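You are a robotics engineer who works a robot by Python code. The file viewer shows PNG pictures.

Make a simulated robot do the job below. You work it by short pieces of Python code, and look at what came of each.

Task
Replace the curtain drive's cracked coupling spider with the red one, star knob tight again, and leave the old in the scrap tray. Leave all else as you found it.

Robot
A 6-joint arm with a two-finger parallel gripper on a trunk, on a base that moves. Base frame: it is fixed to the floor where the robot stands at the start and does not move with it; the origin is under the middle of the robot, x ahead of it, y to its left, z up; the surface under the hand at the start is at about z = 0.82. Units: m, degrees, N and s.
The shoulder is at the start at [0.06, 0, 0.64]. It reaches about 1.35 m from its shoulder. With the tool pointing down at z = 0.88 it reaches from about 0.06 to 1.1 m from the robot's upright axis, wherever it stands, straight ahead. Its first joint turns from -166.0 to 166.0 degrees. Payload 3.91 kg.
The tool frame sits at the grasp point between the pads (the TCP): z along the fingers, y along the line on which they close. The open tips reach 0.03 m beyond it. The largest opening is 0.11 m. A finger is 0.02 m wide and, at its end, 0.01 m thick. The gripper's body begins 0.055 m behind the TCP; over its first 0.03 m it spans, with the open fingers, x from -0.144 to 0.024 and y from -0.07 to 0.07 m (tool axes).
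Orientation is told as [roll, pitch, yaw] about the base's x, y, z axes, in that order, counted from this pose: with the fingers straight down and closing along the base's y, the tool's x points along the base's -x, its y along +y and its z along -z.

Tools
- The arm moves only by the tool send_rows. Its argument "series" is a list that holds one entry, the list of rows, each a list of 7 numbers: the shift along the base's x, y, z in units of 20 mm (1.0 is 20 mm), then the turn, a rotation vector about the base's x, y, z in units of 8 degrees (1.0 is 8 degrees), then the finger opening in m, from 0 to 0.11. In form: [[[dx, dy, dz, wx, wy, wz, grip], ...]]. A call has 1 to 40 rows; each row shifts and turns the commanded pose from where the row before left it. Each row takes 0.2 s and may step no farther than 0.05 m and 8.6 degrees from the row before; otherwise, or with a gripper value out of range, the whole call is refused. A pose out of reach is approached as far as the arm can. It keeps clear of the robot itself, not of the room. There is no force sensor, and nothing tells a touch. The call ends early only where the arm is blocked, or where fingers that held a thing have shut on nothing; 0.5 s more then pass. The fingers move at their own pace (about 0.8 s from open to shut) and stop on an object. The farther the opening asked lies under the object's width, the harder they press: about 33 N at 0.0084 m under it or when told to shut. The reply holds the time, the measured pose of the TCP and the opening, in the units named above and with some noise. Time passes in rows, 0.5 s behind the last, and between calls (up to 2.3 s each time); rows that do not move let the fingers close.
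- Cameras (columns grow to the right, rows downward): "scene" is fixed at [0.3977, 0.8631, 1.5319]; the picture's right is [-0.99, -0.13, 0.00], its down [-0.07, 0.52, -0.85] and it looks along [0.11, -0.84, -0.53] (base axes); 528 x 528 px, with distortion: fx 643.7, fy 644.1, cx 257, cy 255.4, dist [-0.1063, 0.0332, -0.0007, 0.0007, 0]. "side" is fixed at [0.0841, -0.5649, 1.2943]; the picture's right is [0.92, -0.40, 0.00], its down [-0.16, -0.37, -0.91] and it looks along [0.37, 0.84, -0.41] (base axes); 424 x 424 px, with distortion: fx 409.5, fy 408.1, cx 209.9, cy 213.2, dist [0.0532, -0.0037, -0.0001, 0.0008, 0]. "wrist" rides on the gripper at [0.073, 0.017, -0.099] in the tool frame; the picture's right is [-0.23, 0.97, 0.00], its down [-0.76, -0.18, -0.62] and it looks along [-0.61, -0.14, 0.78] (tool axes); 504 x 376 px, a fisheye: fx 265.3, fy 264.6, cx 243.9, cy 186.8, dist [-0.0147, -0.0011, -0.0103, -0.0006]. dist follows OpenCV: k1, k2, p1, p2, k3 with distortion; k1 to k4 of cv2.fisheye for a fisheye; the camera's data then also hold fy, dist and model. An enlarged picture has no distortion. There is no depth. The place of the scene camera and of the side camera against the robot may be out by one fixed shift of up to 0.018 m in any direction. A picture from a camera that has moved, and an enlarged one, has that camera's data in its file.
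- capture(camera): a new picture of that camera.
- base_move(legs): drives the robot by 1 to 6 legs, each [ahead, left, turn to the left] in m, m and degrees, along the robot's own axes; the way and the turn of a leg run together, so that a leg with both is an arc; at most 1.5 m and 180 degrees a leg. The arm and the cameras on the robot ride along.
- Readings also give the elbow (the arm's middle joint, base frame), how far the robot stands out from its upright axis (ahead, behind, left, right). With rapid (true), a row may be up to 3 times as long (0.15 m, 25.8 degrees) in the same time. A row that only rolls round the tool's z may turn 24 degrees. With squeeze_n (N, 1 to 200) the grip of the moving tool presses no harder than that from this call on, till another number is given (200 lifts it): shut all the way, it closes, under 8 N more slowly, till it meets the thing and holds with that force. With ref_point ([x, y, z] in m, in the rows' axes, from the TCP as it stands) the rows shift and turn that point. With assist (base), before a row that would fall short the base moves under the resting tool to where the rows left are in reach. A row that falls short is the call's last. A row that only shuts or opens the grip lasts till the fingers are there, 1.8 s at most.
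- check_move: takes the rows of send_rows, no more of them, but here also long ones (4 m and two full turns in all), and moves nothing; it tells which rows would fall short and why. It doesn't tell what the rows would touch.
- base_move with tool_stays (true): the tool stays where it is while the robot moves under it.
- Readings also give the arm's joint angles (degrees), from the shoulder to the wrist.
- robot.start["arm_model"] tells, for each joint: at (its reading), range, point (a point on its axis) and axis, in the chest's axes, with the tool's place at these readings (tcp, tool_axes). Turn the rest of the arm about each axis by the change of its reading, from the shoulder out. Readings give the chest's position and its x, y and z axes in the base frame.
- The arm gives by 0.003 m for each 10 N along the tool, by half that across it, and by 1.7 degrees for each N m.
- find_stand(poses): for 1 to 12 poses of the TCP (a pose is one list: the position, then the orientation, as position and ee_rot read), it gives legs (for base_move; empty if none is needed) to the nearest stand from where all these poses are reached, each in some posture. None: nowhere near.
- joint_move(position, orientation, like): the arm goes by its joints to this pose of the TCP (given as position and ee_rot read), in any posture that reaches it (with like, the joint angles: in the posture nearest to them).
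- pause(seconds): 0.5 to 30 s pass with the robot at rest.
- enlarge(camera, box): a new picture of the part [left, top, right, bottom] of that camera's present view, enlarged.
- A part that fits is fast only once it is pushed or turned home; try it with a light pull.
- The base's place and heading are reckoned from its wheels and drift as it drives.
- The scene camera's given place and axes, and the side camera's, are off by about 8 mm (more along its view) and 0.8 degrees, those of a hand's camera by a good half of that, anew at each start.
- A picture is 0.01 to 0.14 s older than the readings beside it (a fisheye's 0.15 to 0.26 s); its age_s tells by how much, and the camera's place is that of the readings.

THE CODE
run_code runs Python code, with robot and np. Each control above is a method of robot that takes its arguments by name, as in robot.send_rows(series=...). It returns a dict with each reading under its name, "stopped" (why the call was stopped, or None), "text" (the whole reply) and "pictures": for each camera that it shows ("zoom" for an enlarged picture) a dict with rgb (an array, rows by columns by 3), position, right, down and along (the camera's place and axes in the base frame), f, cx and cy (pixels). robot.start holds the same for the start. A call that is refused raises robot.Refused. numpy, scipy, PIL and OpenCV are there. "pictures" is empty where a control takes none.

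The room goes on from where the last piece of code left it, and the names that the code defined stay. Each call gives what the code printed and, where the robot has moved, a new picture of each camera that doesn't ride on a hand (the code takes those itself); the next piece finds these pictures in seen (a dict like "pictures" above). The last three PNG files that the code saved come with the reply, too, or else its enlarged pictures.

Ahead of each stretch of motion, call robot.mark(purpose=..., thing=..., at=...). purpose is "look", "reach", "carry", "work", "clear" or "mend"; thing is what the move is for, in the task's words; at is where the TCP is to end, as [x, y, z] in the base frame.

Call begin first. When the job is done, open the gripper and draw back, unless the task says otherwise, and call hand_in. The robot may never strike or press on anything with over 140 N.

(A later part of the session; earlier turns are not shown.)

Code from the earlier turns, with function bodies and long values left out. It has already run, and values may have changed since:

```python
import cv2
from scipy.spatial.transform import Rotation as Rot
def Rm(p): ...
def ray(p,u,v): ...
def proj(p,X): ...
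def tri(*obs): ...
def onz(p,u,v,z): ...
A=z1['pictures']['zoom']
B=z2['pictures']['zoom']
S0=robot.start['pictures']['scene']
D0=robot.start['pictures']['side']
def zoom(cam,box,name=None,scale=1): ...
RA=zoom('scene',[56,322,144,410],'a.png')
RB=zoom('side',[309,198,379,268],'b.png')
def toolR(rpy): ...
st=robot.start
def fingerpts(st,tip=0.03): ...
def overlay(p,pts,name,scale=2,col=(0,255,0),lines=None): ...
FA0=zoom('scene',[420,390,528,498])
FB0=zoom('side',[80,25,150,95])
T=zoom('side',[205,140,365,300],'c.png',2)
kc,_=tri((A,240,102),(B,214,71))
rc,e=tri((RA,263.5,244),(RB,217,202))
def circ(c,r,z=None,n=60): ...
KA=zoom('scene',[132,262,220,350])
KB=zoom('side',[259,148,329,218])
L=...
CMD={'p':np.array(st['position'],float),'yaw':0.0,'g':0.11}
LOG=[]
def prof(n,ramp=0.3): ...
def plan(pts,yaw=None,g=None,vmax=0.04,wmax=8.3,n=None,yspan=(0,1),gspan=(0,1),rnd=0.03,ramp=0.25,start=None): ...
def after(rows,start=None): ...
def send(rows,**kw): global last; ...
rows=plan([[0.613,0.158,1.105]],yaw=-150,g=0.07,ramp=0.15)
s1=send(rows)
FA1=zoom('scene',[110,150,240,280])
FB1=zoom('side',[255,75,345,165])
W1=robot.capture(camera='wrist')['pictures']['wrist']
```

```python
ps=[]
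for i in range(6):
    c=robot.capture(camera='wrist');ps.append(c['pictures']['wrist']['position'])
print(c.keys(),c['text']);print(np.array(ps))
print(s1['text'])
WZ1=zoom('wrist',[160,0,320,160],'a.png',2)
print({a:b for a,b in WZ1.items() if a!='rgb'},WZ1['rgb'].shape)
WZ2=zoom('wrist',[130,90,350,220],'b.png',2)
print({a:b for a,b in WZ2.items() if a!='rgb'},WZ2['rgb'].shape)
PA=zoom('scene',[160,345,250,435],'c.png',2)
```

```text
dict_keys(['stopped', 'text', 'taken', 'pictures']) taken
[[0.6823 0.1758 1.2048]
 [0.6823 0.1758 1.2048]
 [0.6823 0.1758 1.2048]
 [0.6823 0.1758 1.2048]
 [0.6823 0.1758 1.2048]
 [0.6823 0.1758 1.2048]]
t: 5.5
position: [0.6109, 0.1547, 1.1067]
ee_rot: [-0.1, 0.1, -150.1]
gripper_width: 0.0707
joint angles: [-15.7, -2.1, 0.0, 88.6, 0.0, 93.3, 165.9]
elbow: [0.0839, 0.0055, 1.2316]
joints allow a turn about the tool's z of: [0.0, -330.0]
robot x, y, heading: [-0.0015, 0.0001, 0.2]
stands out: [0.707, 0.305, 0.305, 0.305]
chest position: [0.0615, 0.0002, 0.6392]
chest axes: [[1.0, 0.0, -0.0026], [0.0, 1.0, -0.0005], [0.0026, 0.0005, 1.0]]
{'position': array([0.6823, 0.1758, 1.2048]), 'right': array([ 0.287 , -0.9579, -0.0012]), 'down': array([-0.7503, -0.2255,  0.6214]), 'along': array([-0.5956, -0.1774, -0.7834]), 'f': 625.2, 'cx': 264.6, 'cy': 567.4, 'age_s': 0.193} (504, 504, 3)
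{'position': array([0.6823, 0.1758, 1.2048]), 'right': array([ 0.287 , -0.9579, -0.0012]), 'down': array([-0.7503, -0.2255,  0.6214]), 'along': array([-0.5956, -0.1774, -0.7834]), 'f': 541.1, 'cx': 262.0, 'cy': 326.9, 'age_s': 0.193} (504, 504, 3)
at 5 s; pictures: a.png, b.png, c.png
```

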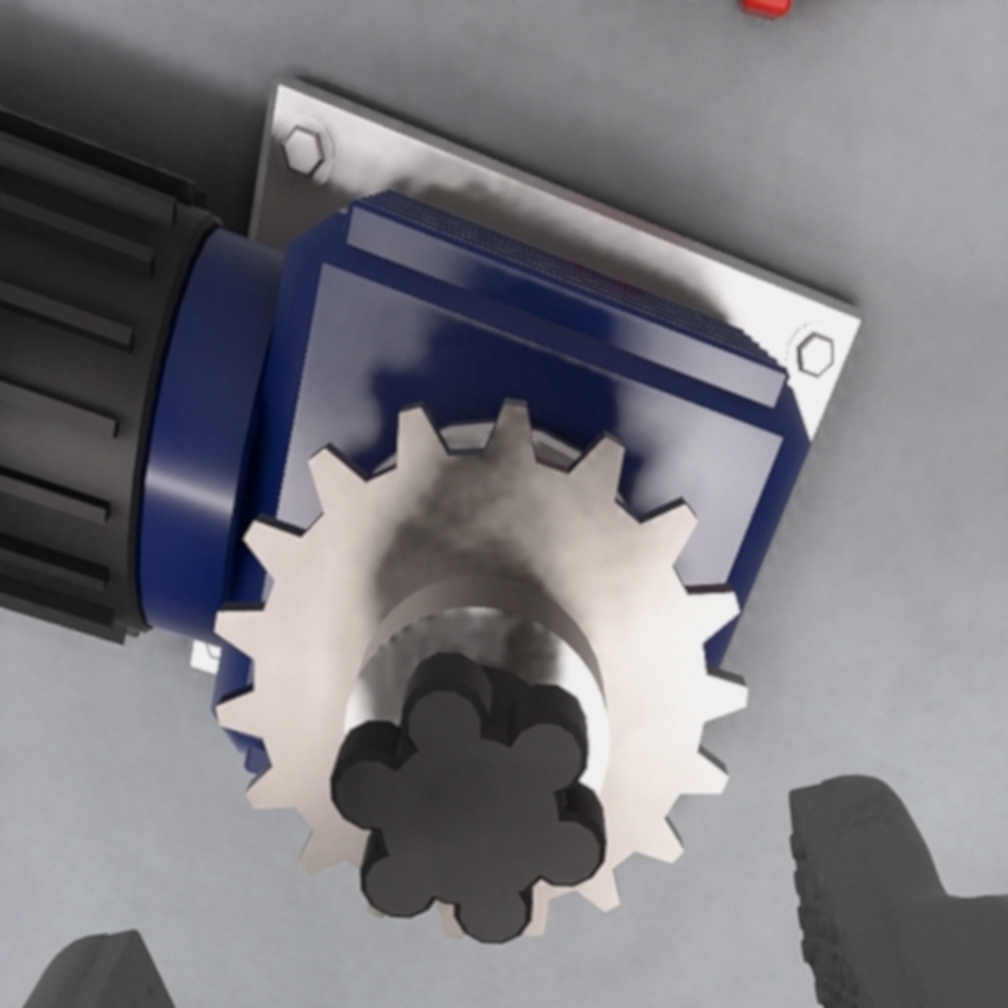

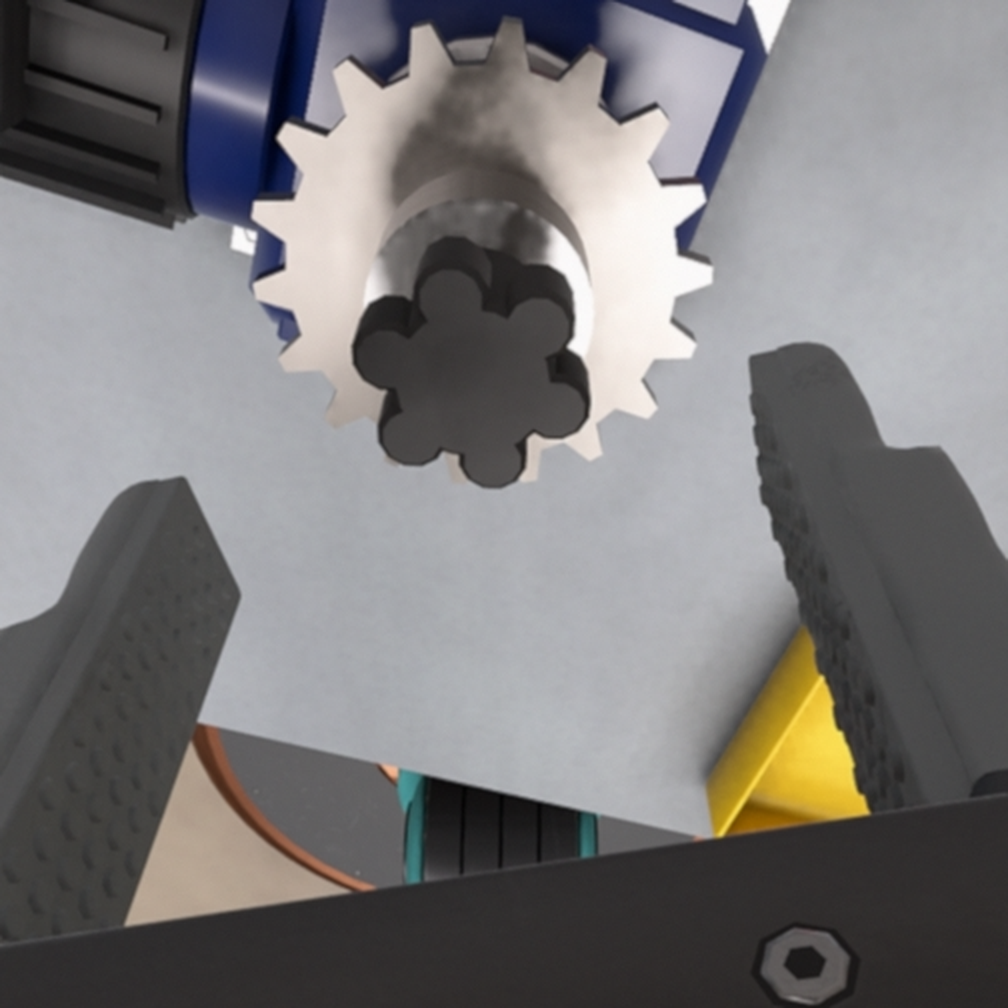

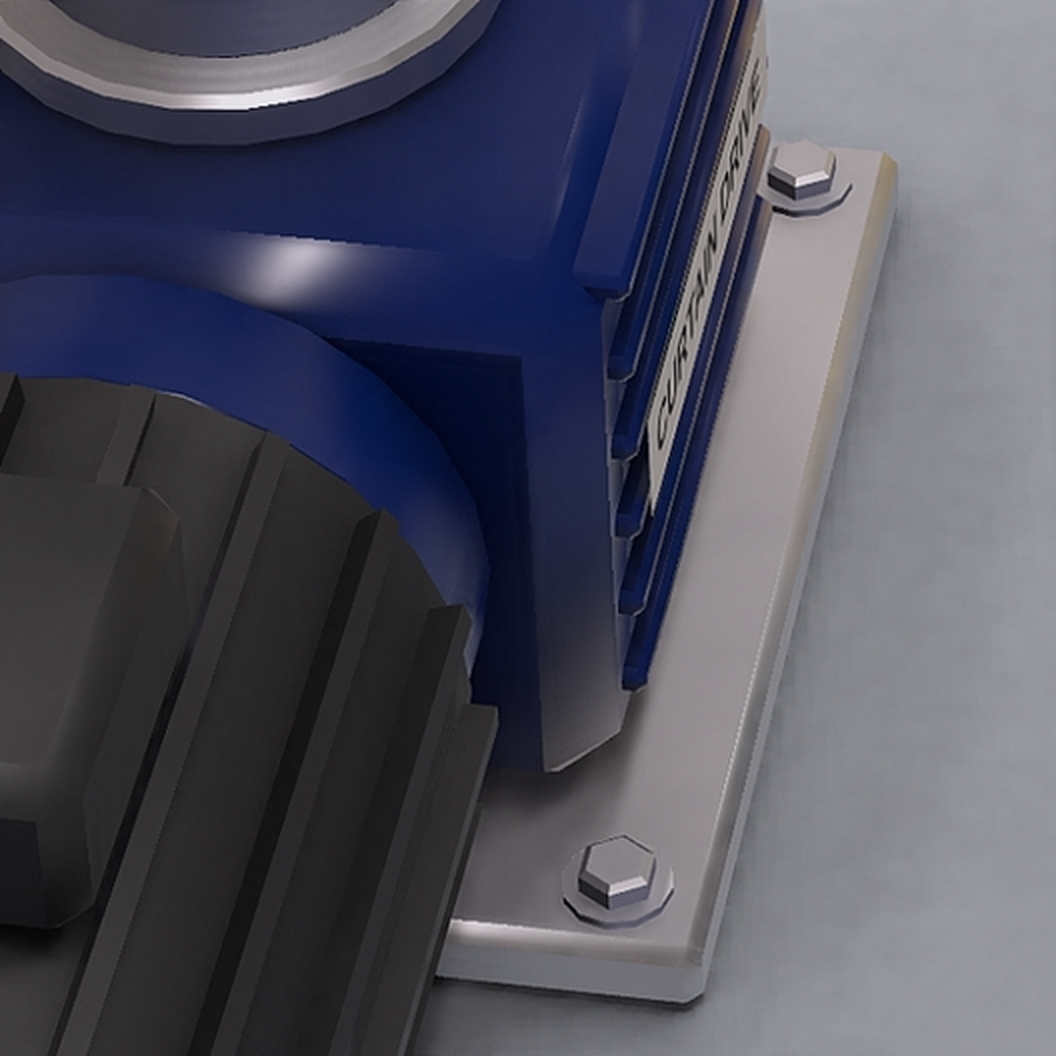

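```python
from scipy.optimize import least_squares
c_=0.7835;s_=np.sqrt(1-c_**2)
r_t=np.array([-0.2269,0.9739,0]);a_t=np.array([-0.9739*s_,-0.2269*s_,c_]);M_t=np.array([r_t,np.cross(a_t,r_t),a_t]);o_t=np.array([0.07304,0.01702,-0.099])
def toolpose(w):
    R=Rm(w).T@M_t;U,_,V=np.linalg.svd(R);R=U@V
    return np.array(w['position'])-R@o_t,R
def yawof(R): return np.degrees(np.arctan2(-R[0,1],R[1,1]))
TP0=(*toolpose(robot.start['pictures']['wrist']),0.11);TP1=(*toolpose(W1),0.0703)
print(TP0,TP1)
PAR={}  # name: (init, sigma)
for cam in('scene','side'):
    for i in range(3):PAR[f'{cam}t{i}']=(0,0.007);PAR[f'{cam}r{i}']=(0,np.radians(0.7))
for i in range(3):PAR[f'sh{i}']=(0,0.01);PAR[f'wristt{i}']=(0,0.004);PAR[f'wristr{i}']=(0,np.radians(0.4))
PAR.update(xb=(0.0245,.003),y1=(0.034,.01),y2=(0.054,.01),zb=(-0.066,.01),ca=(0.0055,.003),cb=(0.014,.005),cc=(-0.047,.01))
def corr(p,cam,q=None):
    q=q or SOL;p=dict(p)
    t=np.array([q[f'{cam}t{i}'] for i in range(3)]);r=np.array([q[f'{cam}r{i}'] for i in range(3)])
    R=Rm(p);p['position']=np.array(p['position'])+R.T@t+(0 if cam=='wrist' else np.array([q[f'sh{i}'] for i in range(3)]))
    R=Rot.from_rotvec(r).as_matrix()@R;p['right'],p['down'],p['along']=R
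    return p
OBS=[]
def ob(cam,p,uv,fn,sc=2,sig=0.0004,name=''):OBS.append((cam,{k:v for k,v in p.items() if k!='rgb'},((uv[0]+.5)/sc-.5,(uv[1]+.5)/sc-.5),fn,sig,name))
def body(TP,sx,sy,k):return lambda q:TP[0]+TP[1]@np.array([sx*q['xb'],sy*q['y%d'%k],q['zb']])
def carr(TP,sx,sy):return lambda q:TP[0]+TP[1]@np.array([sx*q['ca'],sy*(TP[2]/2+q['cb']),q['cc']])
def tp(TP,x,y,z):return lambda q:TP[0]+TP[1]@np.array([x,y,z])
def wp(name,init=None):
    if init is not None:
        for i in range(3):PAR[f'{name}{i}']=(init[i],0.1)
    return lambda q:np.array([q[f'{name}{i}'] for i in range(3)])
for uv,a in [((205,173),(1,1,2)),((237,224),(1,1,1)),((321,361),(1,-1,1)),((359,421),(1,-1,2))]:ob('scene',FA1,uv,body(TP1,*a),name='body')
for uv,a in [((212,149),(-1,-1,2)),((519,173),(-1,1,1)),((615,180),(-1,1,2))]:ob('side',FB1,uv,body(TP1,*a),name='body')
for uv,a in [((203,177),(1,1,2)),((221,178),(1,1,1)),((268,182),(1,-1,1)),((288,183),(1,-1,2))]:ob('side',FB0,uv,body(TP0,*a),sig=.0008,name='body0')
for uv,a in [((103,553),(1,-1,2)),((198,556),(1,-1,1)),((619,518),(1,1,1)),((810,476),(1,1,2))]:ob('wrist',W1,uv,body(TP1,*a),sig=.0003,name='body')
ob('wrist',WZ2,(805,963),body(TP1,1,1,1),sig=.0002,name='body')
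for cam,p,TP,L,sg in [('scene',FA1,TP1,[((496,511),(1,-1)),((569,496),(-1,-1))],.0004),('side',FB1,TP1,[((669,248),(-1,1)),((689,242),(1,1))],.0004),('scene',FA0,TP0,[((644,190),(-1,1)),((829,207),(1,1))],.0008),('side',FB0,TP0,[((420,272),(1,-1)),((480,271),(-1,-1))],.0008)]:
    for uv,a in L:ob(cam,p,uv,carr(TP,*a),sig=sg,name='carr')
h=TP1[2]/2
ob('wrist',WZ2,(185,476),tp(TP1,.01,-h,.03),name='tip');ob('wrist',WZ2,(242,596),tp(TP1,-.01,-h,.03),name='tip');ob('wrist',WZ2,(749,357),tp(TP1,.01,h,.03),name='tip')
ob('side',FB1,(258,574),tp(TP1,-.01,-h,.03),name='tip');ob('side',FB1,(296,558),tp(TP1,.01,-h,.03),name='tip');ob('side',FB1,(556,616),tp(TP1,-.01,h,.03),name='tip')
ob('scene',FA1,(357,698),tp(TP1,.01,h,.03),name='tip')
ob('side',FB0,(312,657),tp(TP0,.01,.055,.03),sig=.0008,name='tip0');ob('side',FB0,(405,653),tp(TP0,-.01,.055,.03),sig=.0008,name='tip0')
k=wp('knob',kc);ob('scene',KA,(512,173),k,name='knob');ob('side',KB,(441,128),k,name='knob');ob('wrist',WZ1,(470,816),k,name='knob')
k=wp('bA',[0.54,0.21,0.83]);ob('scene',PA,(619,858),k,name='bA');ob('side',T,(263,491),k,sig=.0007,name='bA');ob('wrist',WZ1,(302,149),k,sig=.0007,name='bA')
k=wp('bB',[0.54,0.08,0.83]);ob('scene',PA,(803,158),k,name='bB');ob('side',T,(416,619),k,sig=.0007,name='bB');ob('wrist',WZ1,(815,355),k,sig=.0007,name='bB')
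k=wp('red',rc);ob('scene',RA,(263.5,244),k,sc=1,name='red');ob('side',RB,(217,202),k,sc=1,name='red')
EXTRA=[lambda q:(q['bA2']-q['bB2'])/0.0003]
def solve(verbose=True):
    global SOL
    names=list(PAR);x0=np.array([PAR[n][0] for n in names]);sg=np.array([PAR[n][1] for n in names])
    dirs=[Rm(o[1])@ray(o[1],*o[2])[1] for o in OBS]
    def res(x,ret=False):
        q=dict(zip(names,x0+x*sg));out=[]
        for (cam,p,uv,fn,s,nm),d in zip(OBS,dirs):
            pc=corr(p,cam,q);c=Rm(pc)@(fn(q)-pc['position']);out.append((c-d*(c@d))/(1 if ret else s))
        if ret:return out
        return np.r_[np.concatenate(out),x,[e(q) for e in EXTRA]]
    r=least_squares(res,np.zeros(len(names)),loss='soft_l1',f_scale=2)
    SOL=dict(zip(names,x0+r.x*sg));sd=np.sqrt(np.diag(np.linalg.inv(r.jac.T@r.jac)))*sg
    if verbose:
        print(' '.join(f'{n}={SOL[n]:.4f}({s*1000:.1f})' for n,s in zip(names,sd)))
        print(' | '.join(f'{o[0]} {o[5]} {np.round(e[:2]*1000,1)}' for o,e in zip(OBS,res(r.x,True))))
solve()
```

```text
(array([0.3029, 0.5085, 1.2025]), array([[-1.    ,  0.    ,  0.0001],
       [ 0.    ,  1.    , -0.0018],
       [-0.0001, -0.0018, -1.    ]]), 0.11) (array([0.6104, 0.1544, 1.1058]), array([[ 0.8678,  0.4968, -0.0004],
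       [ 0.4968, -0.8678,  0.0011],
       [ 0.0002, -0.0012, -1.    ]]), 0.0703)
scenet0=0.0101(6.2) scener0=-0.0055(4.2) scenet1=-0.0066(6.5) scener1=0.0176(3.8) scenet2=0.0088(5.9) scener2=-0.0019(4.1) sidet0=0.0068(5.9) sider0=-0.0417(5.7) sidet1=0.0055(5.9) sider1=0.0102(3.8) sidet2=0.0256(7.5) sider2=0.0077(2.8) sh0=0.0049(5.8) wristt0=0.0088(0.7) wristr0=0.0862(16.9) sh1=-0.0104(6.5) wristt1=-0.0069(1.1) wristr1=0.0246(6.5) sh2=-0.0352(7.1) wristt2=0.0107(0.7) wristr2=-0.0099(5.9) xb=0.0243(0.4) y1=0.0261(0.3) y2=0.0464(0.4) zb=-0.0608(0.5) ca=0.0054(0.2) cb=0.0162(0.4) cc=-0.0456(0.6) knob0=0.6054(0.7) knob1=0.1559(0.6) knob2=1.0311(0.6) bA0=0.5527(1.3) bA1=0.2175(1.4) bA2=0.8383(1.4) bB0=0.5534(1.3) bB1=0.0888(1.6) bB2=0.8382(1.3) red0=0.7464(1.1) red1=0.1340(1.2) red2=0.8451(1.6)
scene body [0.2 0.3] | scene body [-0.2  0.2] | scene body [-0.7  0.5] | scene body [-1.3  0.2] | side body [-1.1  0.6] | side body [0.6 0.2] | side body [0.3 0.1] | side body0 [0.4 1.5] | side body0 [0.1 1. ] | side body0 [-0.2 -0.6] | side body0 [-0.4 -1. ] | wrist body [ 0.6 -0.2] | wrist body [-0.5 -0.1] | wrist body [-0.1  0.5] | wrist body [0.1 0.7] | wrist body [-0.2  0.5] | scene carr [ 0.1 -0.4] | scene carr [ 0.1 -0.2] | side carr [0.  0.6] | side carr [0.1 0.8] | scene carr [ 0.2 -0.1] | scene carr [ 0.7 -0.1] | side carr [ 0.1 -1.3] | side carr [-0.2 -1.1] | wrist tip [ 0.4 -4.8] | wrist tip [ 1.5 -5.1] | wrist tip [ 0.2 -5.3] | side tip [-0.4 -0.6] | side tip [ 0.4 -0. ] | side tip [-1.3 -1.1] | scene tip [ 1.9 -0.4] | side tip0 [-0.2 -0.6] | side tip0 [ 0.3 -0.3] | scene knob [ 1. -0.] | side knob [-0.5 -0.8] | wrist knob [ 0.5 -9.5] | scene bA [-0.5  0. ] | side bA [2.6 2.2] | wrist bA [-26.1  65.8] | scene bB [-0.4 -0.1] | side bB [ 4.1 -0. ] | wrist bB [-25.9  59.7] |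 scene red [0.1 0.1] | side red [ 0.1 -0.1]
at 5 s; pictures: none, as the robot has not moved
```

```python
OBS[:]=[o for o in OBS if not(o[0]=='wrist' and o[5] in('bA','bB'))]
k=wp('bC',[0.67,0.08,0.83]);ob('side',RB,(113,293),k,sc=1,name='bC');ob('wrist',WZ1,(815,355),k,sig=.0007,name='bC')
k=wp('bD',[0.67,0.21,0.83]);ob('wrist',WZ1,(302,149),k,sig=.0007,name='bD')
EXTRA+=[lambda q:(q['bA2']-q['bC2'])/0.0003,lambda q:(q['bA2']-q['bD2'])/0.0003]
solve()
```

```text
scenet0=-0.0010(5.0) scener0=0.0076(3.0) scenet1=-0.0032(5.1) scener1=-0.0043(2.3) scenet2=0.0094(5.2) scener2=-0.0018(3.0) sidet0=-0.0015(5.1) sider0=-0.0098(3.6) sidet1=0.0008(5.1) sider1=0.0058(3.1) sidet2=0.0095(5.4) sider2=-0.0086(1.7) sh0=0.0073(4.8) wristt0=0.0061(0.4) wristr0=-0.0028(3.5) sh1=-0.0025(5.2) wristt1=0.0007(0.5) wristr1=-0.0049(3.3) sh2=-0.0132(5.5) wristt2=0.0073(0.5) wristr2=0.0050(3.3) xb=0.0233(0.3) y1=0.0251(0.2) y2=0.0459(0.3) zb=-0.0637(0.4) ca=0.0055(0.2) cb=0.0168(0.4) cc=-0.0484(0.4) knob0=0.6046(0.3) knob1=0.1547(0.4) knob2=1.0301(0.4) bA0=0.5477(0.8) bA1=0.2204(1.0) bA2=0.8345(1.1) bB0=0.5459(0.8) bB1=0.0909(1.0) bB2=0.8344(1.1) red0=0.7452(0.9) red1=0.1303(0.9) red2=0.8369(1.2) bC0=0.6616(0.9) bC1=0.0889(0.9) bC2=0.8345(1.1) bD0=0.6638(1.1) bD1=0.2186(1.1) bD2=0.8345(1.1)
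scene body [ 0.2 -0. ] | scene body [0.2 0.2] | scene body [ 0.  -0.1] | scene body [-0.2 -0. ] | side body [0.  0.2] | side body [0. 0.] | side body [-0.  0.] | side body0 [-0.1  0.3] | side body0 [-0.1  0.2] | side body0 [-0.3 -0.2] | side body0 [-0.2 -0.2] | wrist body [-0.1  0.1] | wrist body [-0.  0.] | wrist body [ 0. -0.] | wrist body [ 0. -0.] | wrist body [0. 0.] | scene carr [-0.  -0.1] | scene carr [-0.1  0. ] | side carr [0.  0.2] | side carr [0.1 0. ] | scene carr [-0.1 -0.1] | scene carr [ 0.1 -0.1] | side carr [-0.2 -0.2] | side carr [-0.2 -0.2] | wrist tip [ 0.5 -0.4] | wrist tip [0.7 0.1] | wrist tip [-1.4 -0. ] | side tip [ 0.2 -0.1] | side tip [ 0.8 -0.2] | side tip [-1.3 -0.3] | scene tip [-0.1  0.2] | side tip0 [-0.   0.1] | side tip0 [ 0.3 -0.1] | scene knob [-0.1 -0.1] | side knob [0.  0.1] | wrist knob [-0.1  0.1] | scene bA [0.1 0.1] | side bA [ 0.5 -0.1] | scene bB [-0.  -0.1] | side bB [-0.1 -0.2] | scene red [-0.1 -0.1] | side red [-0.1  0.1] | side bC [-0.   0.1] | wrist bC [-0.  -0.1] | wrist bD [-0. -0.]
at 5 s; pictures: none, as the robot has not moved
```

```python
PAR['tipo']=(0.0007,0.001);PAR['tipx']=(0.01,0.0005)
def tipf(TP,sx,sy):return lambda q:TP[0]+TP[1]@np.array([sx*q['tipx'],sy*(TP[2]/2+q['tipo']),0.03])
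OBS[:]=[o for o in OBS if o[5] not in('tip','tip0')]
ob('wrist',WZ2,(185,476),tipf(TP1,1,-1),name='tip');ob('wrist',WZ2,(242,596),tipf(TP1,-1,-1),name='tip');ob('wrist',WZ2,(749,357),tipf(TP1,1,1),name='tip')
ob('side',FB1,(258,574),tipf(TP1,-1,-1),name='tip');ob('side',FB1,(296,558),tipf(TP1,1,-1),name='tip');ob('side',FB1,(556,616),tipf(TP1,-1,1),name='tip')
ob('scene',FA1,(357,698),tipf(TP1,1,1),name='tip')
ob('side',FB0,(312,657),tipf(TP0,1,1),sig=.0008,name='tip0');ob('side',FB0,(405,653),tipf(TP0,-1,1),sig=.0008,name='tip0')
solve()
K=wp('knob')(SOL)
def angs(cam,p,uvs,c,sc=2):
    pc=corr(p,cam);o=[]
    for u,v in uvs:
        q=onz(pc,(u+.5)/sc-.5,(v+.5)/sc-.5,c[2])-c;o.append((round(np.hypot(*q[:2]),4),round(np.degrees(np.arctan2(q[1],q[0])),1)))
    return np.array(o)
print(angs('wrist',WZ1,[(445,724),(549,757),(571,849),(493,910),(396,881),(366,790)],K))
print('teeth',angs('wrist',WZ1,[(515,403),(612,440),(690,508),(736,602),(747,690),(727,783),(679,856),(612,908),(411,410),(318,455),(248,530),(215,624),(218,717),(249,801),(303,867)],K-[0,0,0.048]))
CMD['p']=TP1[0].copy()
robot.mark(purpose='reach',thing='star knob',at=[K[0],K[1],1.038])
rows=plan([[K[0],K[1],1.075],[K[0],K[1],1.038]],g=0.056,vmax=0.02)+[[0,0,0,0,0,0,0.0]]
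s2=send(rows)
def look(boxA,boxB,boxW=None):
    global ZA,ZB,ZW,TPn
    ZA=zoom('scene',boxA,'a.png',2);ZB=zoom('side',boxB,'b.png',2);ZW=zoom('wrist',boxW or [150,60,330,240],'c.png',2)
    TPn=(*toolpose(ZW),last['gripper_width']);print('tool',TPn[0],round(yawof(TPn[1]),2),TPn[1][:,2])
    return ZA,ZB,ZW,TPn
V2=look([132,252,220,340],[259,140,329,210])
```

```text
scenet0=-0.0021(5.0) scener0=0.0086(2.9) scenet1=-0.0027(5.0) scener1=-0.0067(2.3) scenet2=0.0091(5.1) scener2=-0.0006(3.0) sidet0=-0.0022(5.1) sider0=-0.0063(3.6) sidet1=0.0001(5.0) sider1=0.0061(3.1) sidet2=0.0079(5.3) sider2=-0.0102(1.7) sh0=0.0078(4.8) wristt0=0.0062(0.3) wristr0=-0.0016(3.4) sh1=-0.0019(5.1) wristt1=0.0008(0.5) wristr1=-0.0023(3.1) sh2=-0.0107(5.4) wristt2=0.0066(0.5) wristr2=0.0039(3.2) xb=0.0235(0.3) y1=0.0252(0.2) y2=0.0460(0.3) zb=-0.0643(0.4) ca=0.0055(0.2) cb=0.0166(0.4) cc=-0.0489(0.4) knob0=0.6044(0.3) knob1=0.1549(0.4) knob2=1.0303(0.4) bA0=0.5471(0.8) bA1=0.2204(1.0) bA2=0.8342(1.0) bB0=0.5452(0.8) bB1=0.0907(1.0) bB2=0.8341(1.0) red0=0.7449(0.9) red1=0.1301(0.8) red2=0.8363(1.2) bC0=0.6612(0.8) bC1=0.0889(0.9) bC2=0.8341(1.1) bD0=0.6637(1.1) bD1=0.2191(1.1) bD2=0.8342(1.1) tipo=0.0011(0.2) tipx=0.0097(0.2)
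scene body [ 0.1 -0.1] | scene body [0.1 0.1] | scene body [-0. -0.] | scene body [-0.1  0. ] | side body [0.1 0. ] | side body [ 0.1 -0. ] | side body [0.1 0. ] | side body0 [-0.2  0.1] | side body0 [-0.2  0.1] | side body0 [-0.3 -0.2] | side body0 [-0.2 -0.2] | wrist body [0.  0.1] | wrist body [0. 0.] | wrist body [ 0. -0.] | wrist body [ 0. -0.] | wrist body [-0. -0.] | scene carr [ 0.1 -0.1] | scene carr [0.1 0.1] | side carr [-0.   0.1] | side carr [ 0. -0.] | scene carr [-0.2 -0.1] | scene carr [-0.1 -0.1] | side carr [ 0. -0.] | side carr [-0.  -0.1] | scene knob [-0.1  0.1] | side knob [ 0.1 -0. ] | wrist knob [0.  0.1] | scene bA [0.1 0.1] | side bA [ 0.6 -0.1] | scene bB [-0. -0.] | side bB [-0.1 -0. ] | scene red [-0.1 -0. ] | side red [-0.  0.] | side bC [-0.1  0. ] | wrist bC [ 0.2 -0.1] | wrist bD [-0. -0.] | wrist tip [ 0.  -0.1] | wrist tip [ 0.1 -0.1] | wrist tip [-0.3 -0. ] | side tip [-0.3 -0.1] | side tip [-0.  -0.1] | side tip [0.  0.1] | scene tip [-0.1 -0.1] | side tip0 [0.5 0.2] | side tip0 [0.2 0. ]
[[   0.0139   29.6   ]
 [   0.0144  -34.8   ]
 [   0.0155  -91.8   ]
 [   0.0153 -151.6   ]
 [   0.0152  148.7   ]
 [   0.0152   91.4   ]]
teeth [[   0.0457    9.    ]
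 [   0.0456  -10.8   ]
 [   0.0458  -30.9   ]
 [   0.0458  -52.    ]
 [   0.0462  -70.6   ]
 [   0.0468  -91.6   ]
 [   0.0469 -111.6   ]
 [   0.047  -131.7   ]
 [   0.0454   29.1   ]
 [   0.0454   49.4   ]
 [   0.0459   70.1   ]
 [   0.0462   90.7   ]
 [   0.0464  110.4   ]
 [   0.0467  130.    ]
 [   0.0468  149.3   ]]
t 7.3 n 6 cmd [0.6044 0.1549 1.038 ] -150.0 | pos [0.6056, 0.1546, 1.0384] [-0.1, -0.2, -150.1] w 0.0363 J7 166.1 stop None
tool [0.6056 0.1544 1.0376] -150.23 [-0.0047 -0.003  -1.    ]
at 7 s; pictures: scene, side, a.png, b.png, c.png
```

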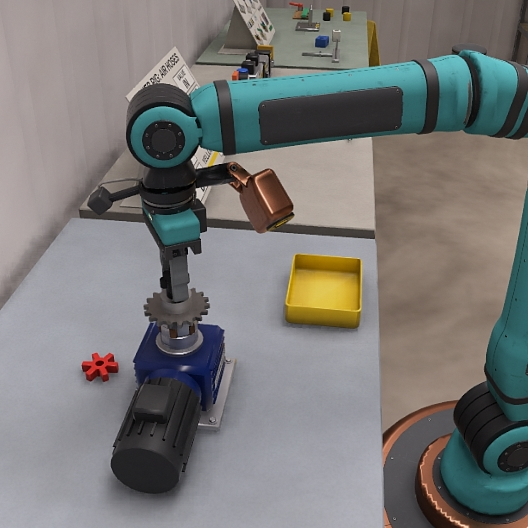

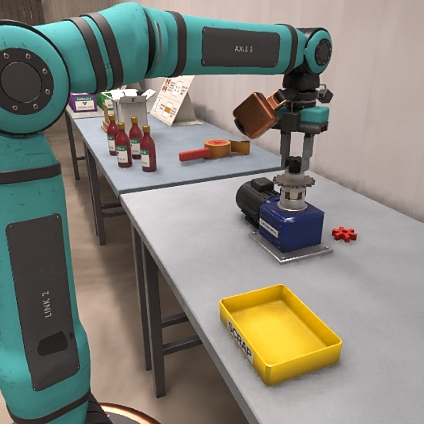

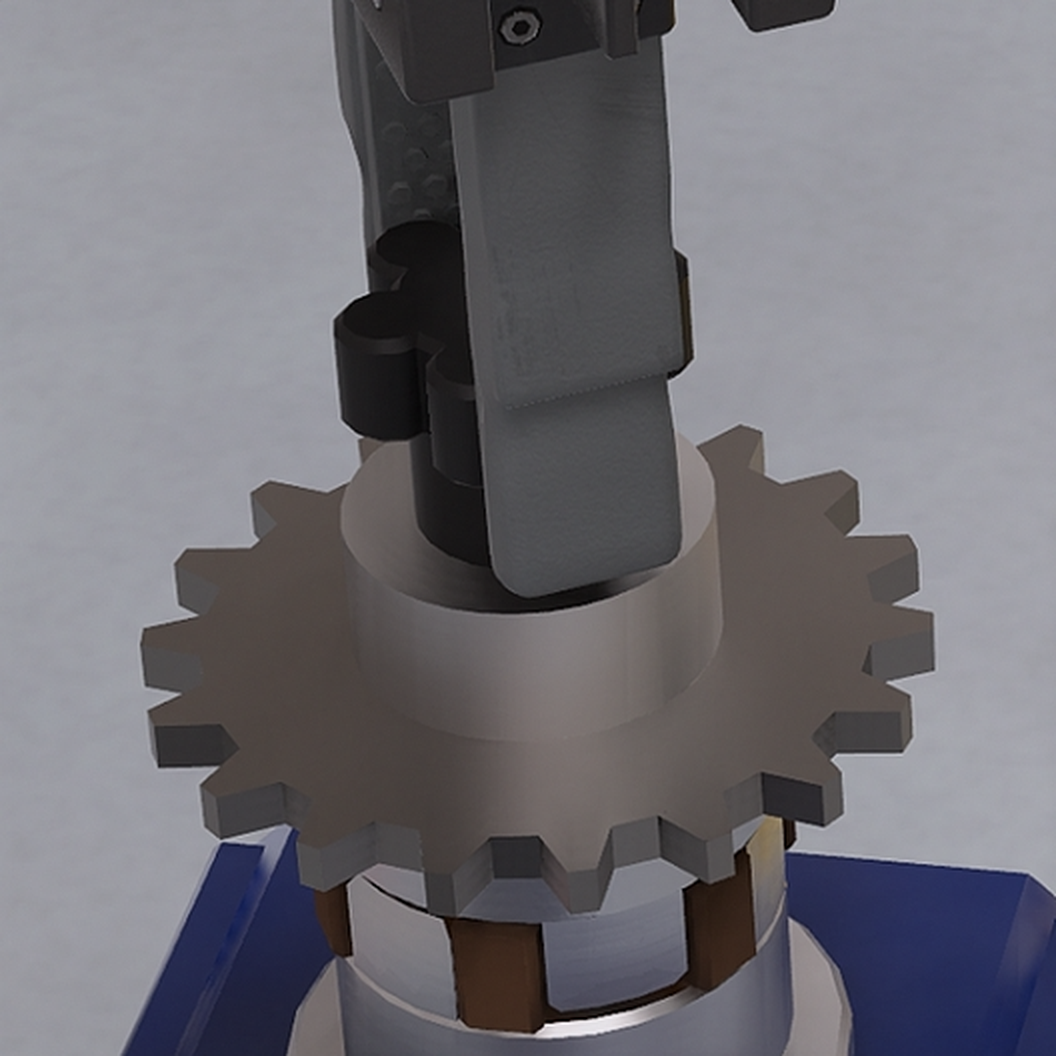

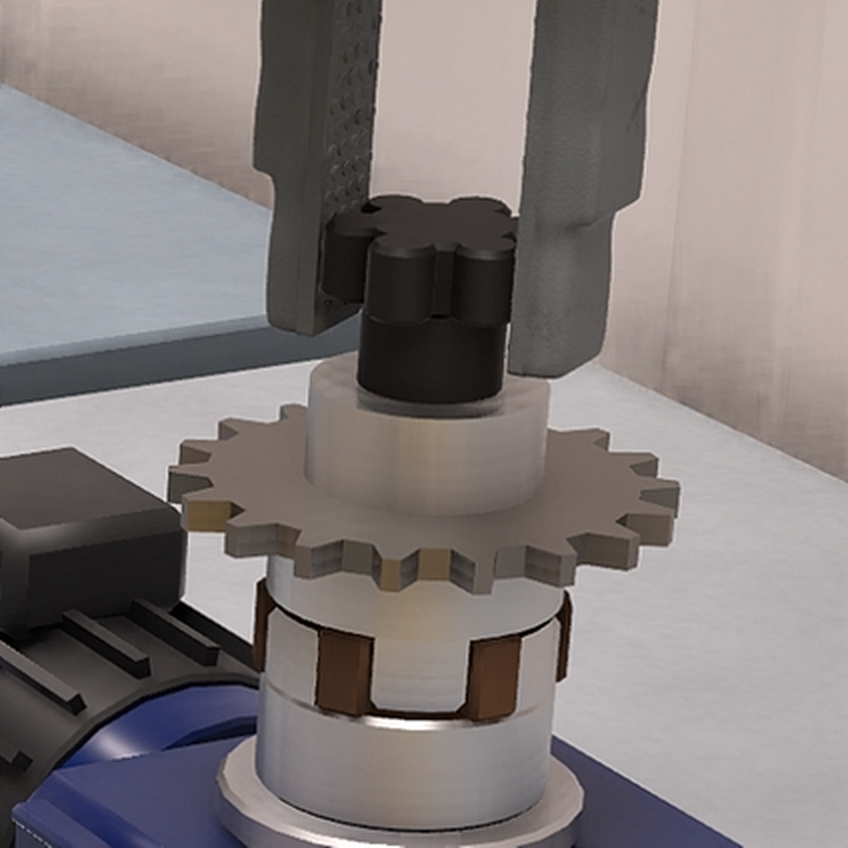

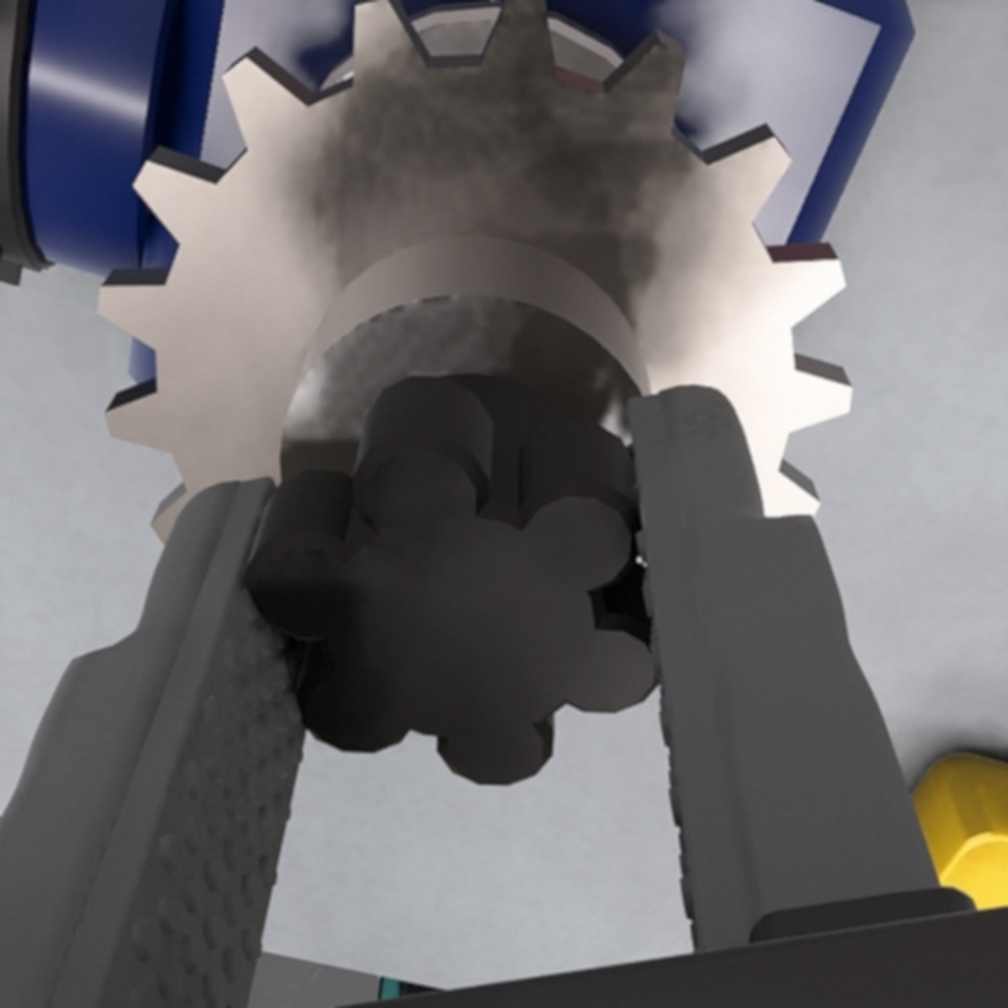

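```python
def turn(deg,dz=0,wmax=23,ramp=0.25):
    return plan([CMD['p']+[0,0,dz]],yaw=CMD['yaw']+deg,wmax=wmax,ramp=ramp)
robot.mark(purpose='work',thing='star knob',at=[K[0],K[1],1.040])
try:
    send(turn(300,0.002))
except robot.Refused as e:
    print('refused',e)
    send(turn(300,0))
V3=look([132,252,220,340],[259,140,329,210])
```

```text
t 11.1 n 17 cmd [0.6044 0.1549 1.04  ] 150.0 | pos [0.6057, 0.155, 1.0394] [0.0, -0.1, 150.2] w 0.0363 J7 -134.2 stop None
tool [0.6052 0.1558 1.0399] 150.17 [-0.0035  0.0041 -1.    ]
at 11 s; pictures: scene, side, a.png, b.png, c.png
```

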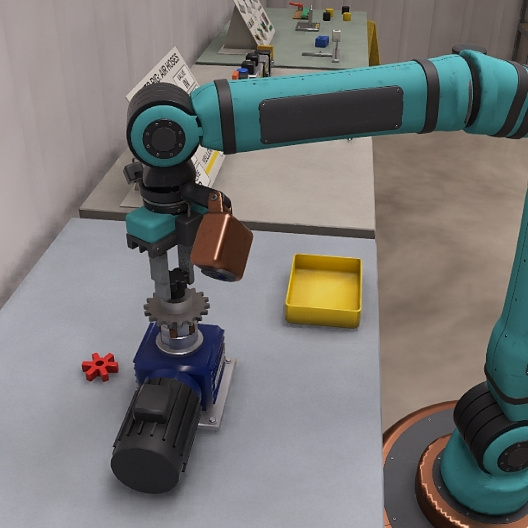

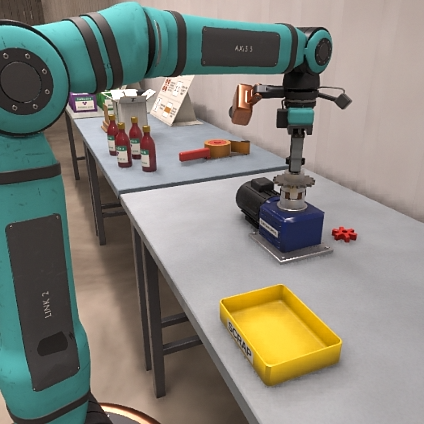

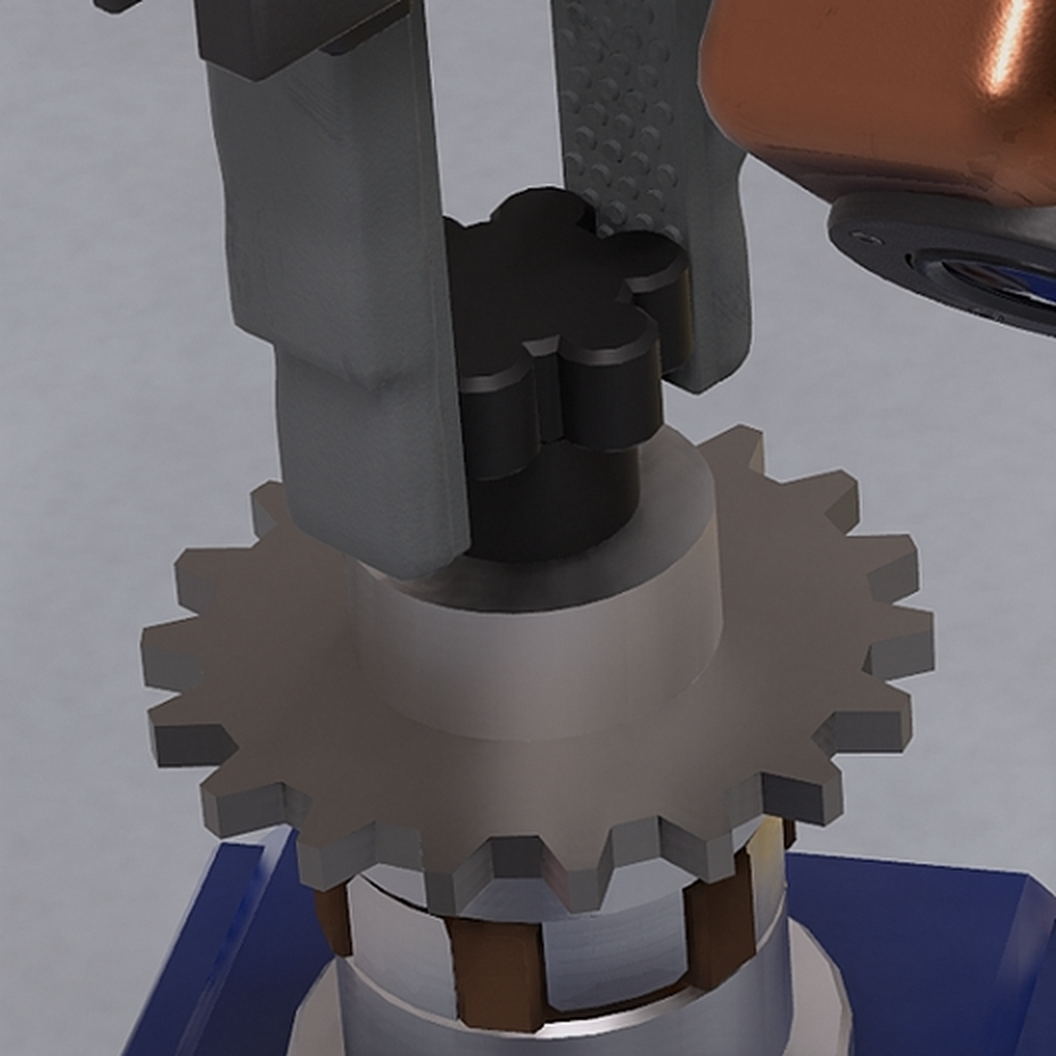

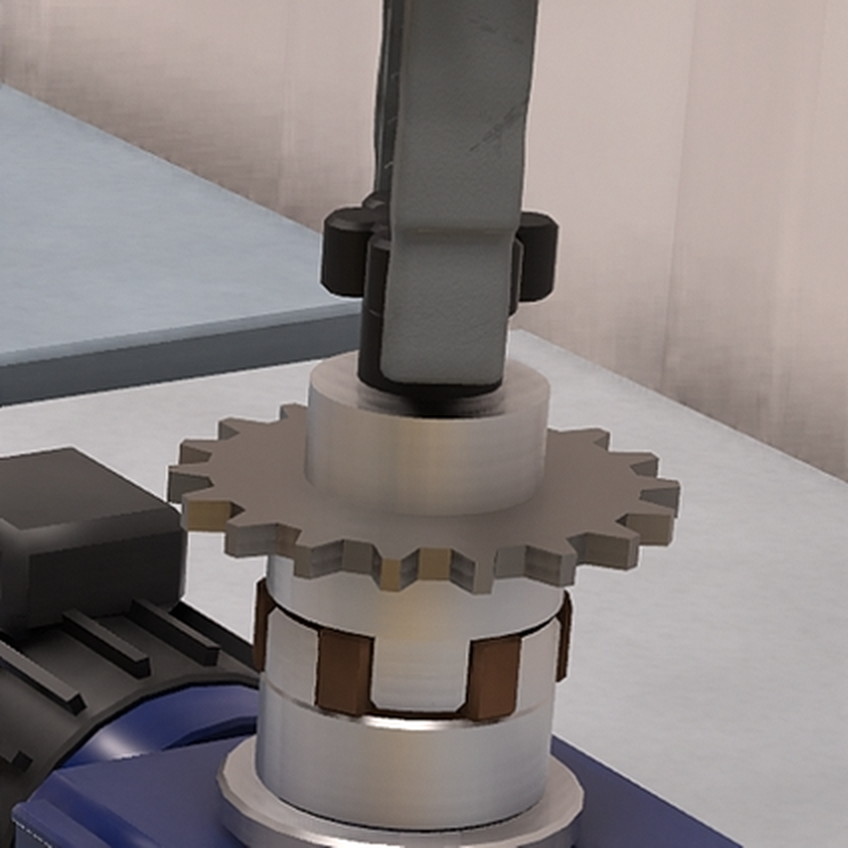

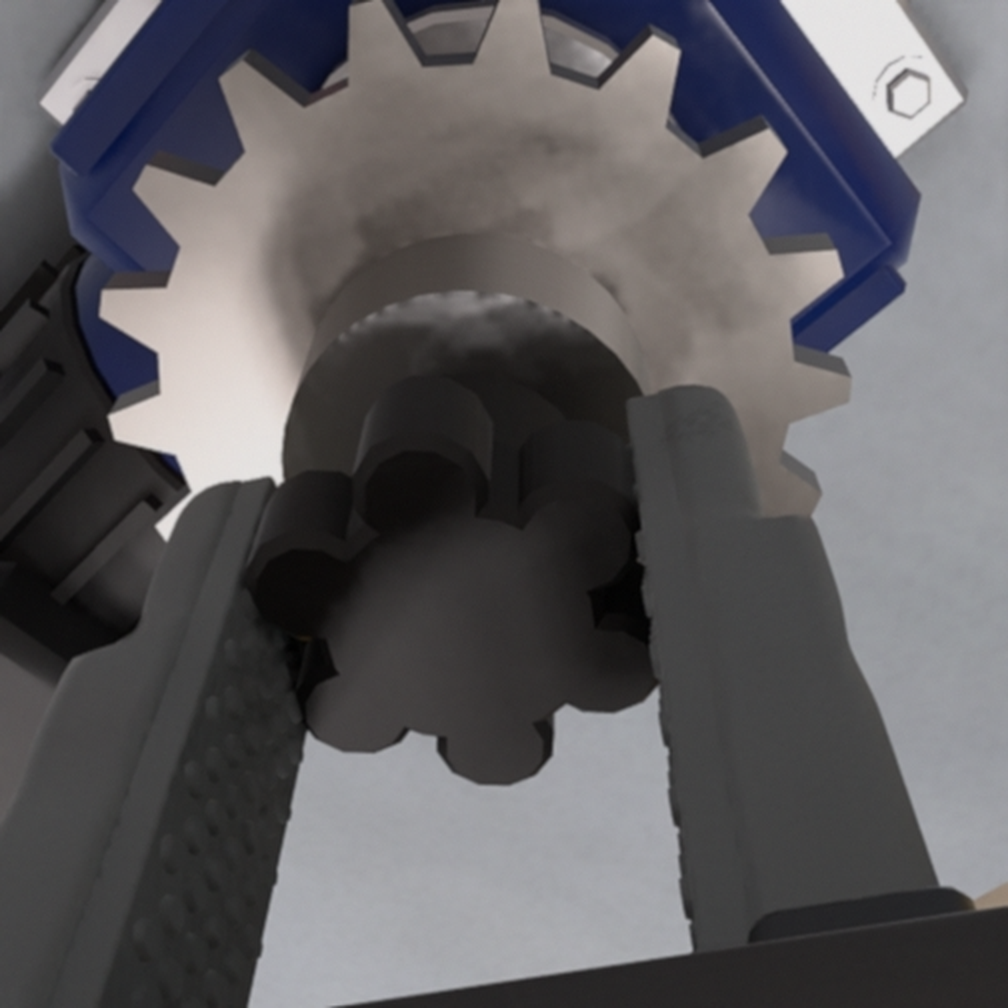

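```python
def shift(p0,p1,box,rng=40):
    x0,y0,x1,y1=box
    g=lambda p:cv2.resize(cv2.cvtColor(p['rgb'],cv2.COLOR_RGB2GRAY),None,fx=4,fy=4,interpolation=cv2.INTER_CUBIC)
    a=g(p0)[y0*2:y1*2,x0*2:x1*2];b=g(p1)[(y0-rng)*2:(y1+rng)*2,(x0-10)*2:(x1+10)*2]
    r=cv2.matchTemplate(b,a,cv2.TM_CCOEFF_NORMED);_,m,_,l=cv2.minMaxLoc(r)
    return l[0]/2-10,l[1]/2-rng,round(m,3)
pc=corr(V2[0],'scene');print('px per mm',(proj(pc,K+[0,0,.001])-proj(pc,K))*2)
print(shift(V2[1],V3[1],(345,370,378,405)))
def grip(g):return [[0,0,0,0,0,0,g]]
def seq(*steps):
    """each step: function(start state)->rows"""
    c=dict(CMD);out=[]
    for f in steps:
        r=f(c);out+=r;c=after(r,c)
    return out
def Tn(deg,dz=0,**k):return lambda c:plan([c['p']+[0,0,dz]],yaw=c['yaw']+deg,start=c,**{'wmax':23.5,'ramp':0.2,**k})
def Gp(g):return lambda c:grip(g)
def Mv(pts,**k):return lambda c:plan(pts,start=c,**k)
robot.mark(purpose='work',thing='star knob',at=[K[0],K[1],1.042])
rows=seq(Gp(0.052),Tn(-300,-0.00075),Gp(0),Tn(300,0.00275));print(len(rows))
send(rows)
V4=look([132,252,220,340],[259,140,329,210])
print(shift(V3[0],V4[0],(480,170,560,230)),shift(V3[1],V4[1],(530,200,570,310)))
```

```text
px per mm [[-0.5821 -7.308 ]]
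(0.5, -5.0, 0.985)
34
t 19.4 n 34 cmd [0.6044 0.1549 1.042 ] 150.0 | pos [0.6056, 0.1551, 1.0395] [-0.2, 0.2, 149.8] w 0.0363 J7 -133.8 stop None
tool [0.6047 0.154  1.0405] 149.82 [ 0.0021  0.0008 -1.    ]
(-0.5, -7.5, 0.997) (0.5, -5.5, 0.999)
at 19 s; pictures: scene, side, a.png, b.png, c.png
```

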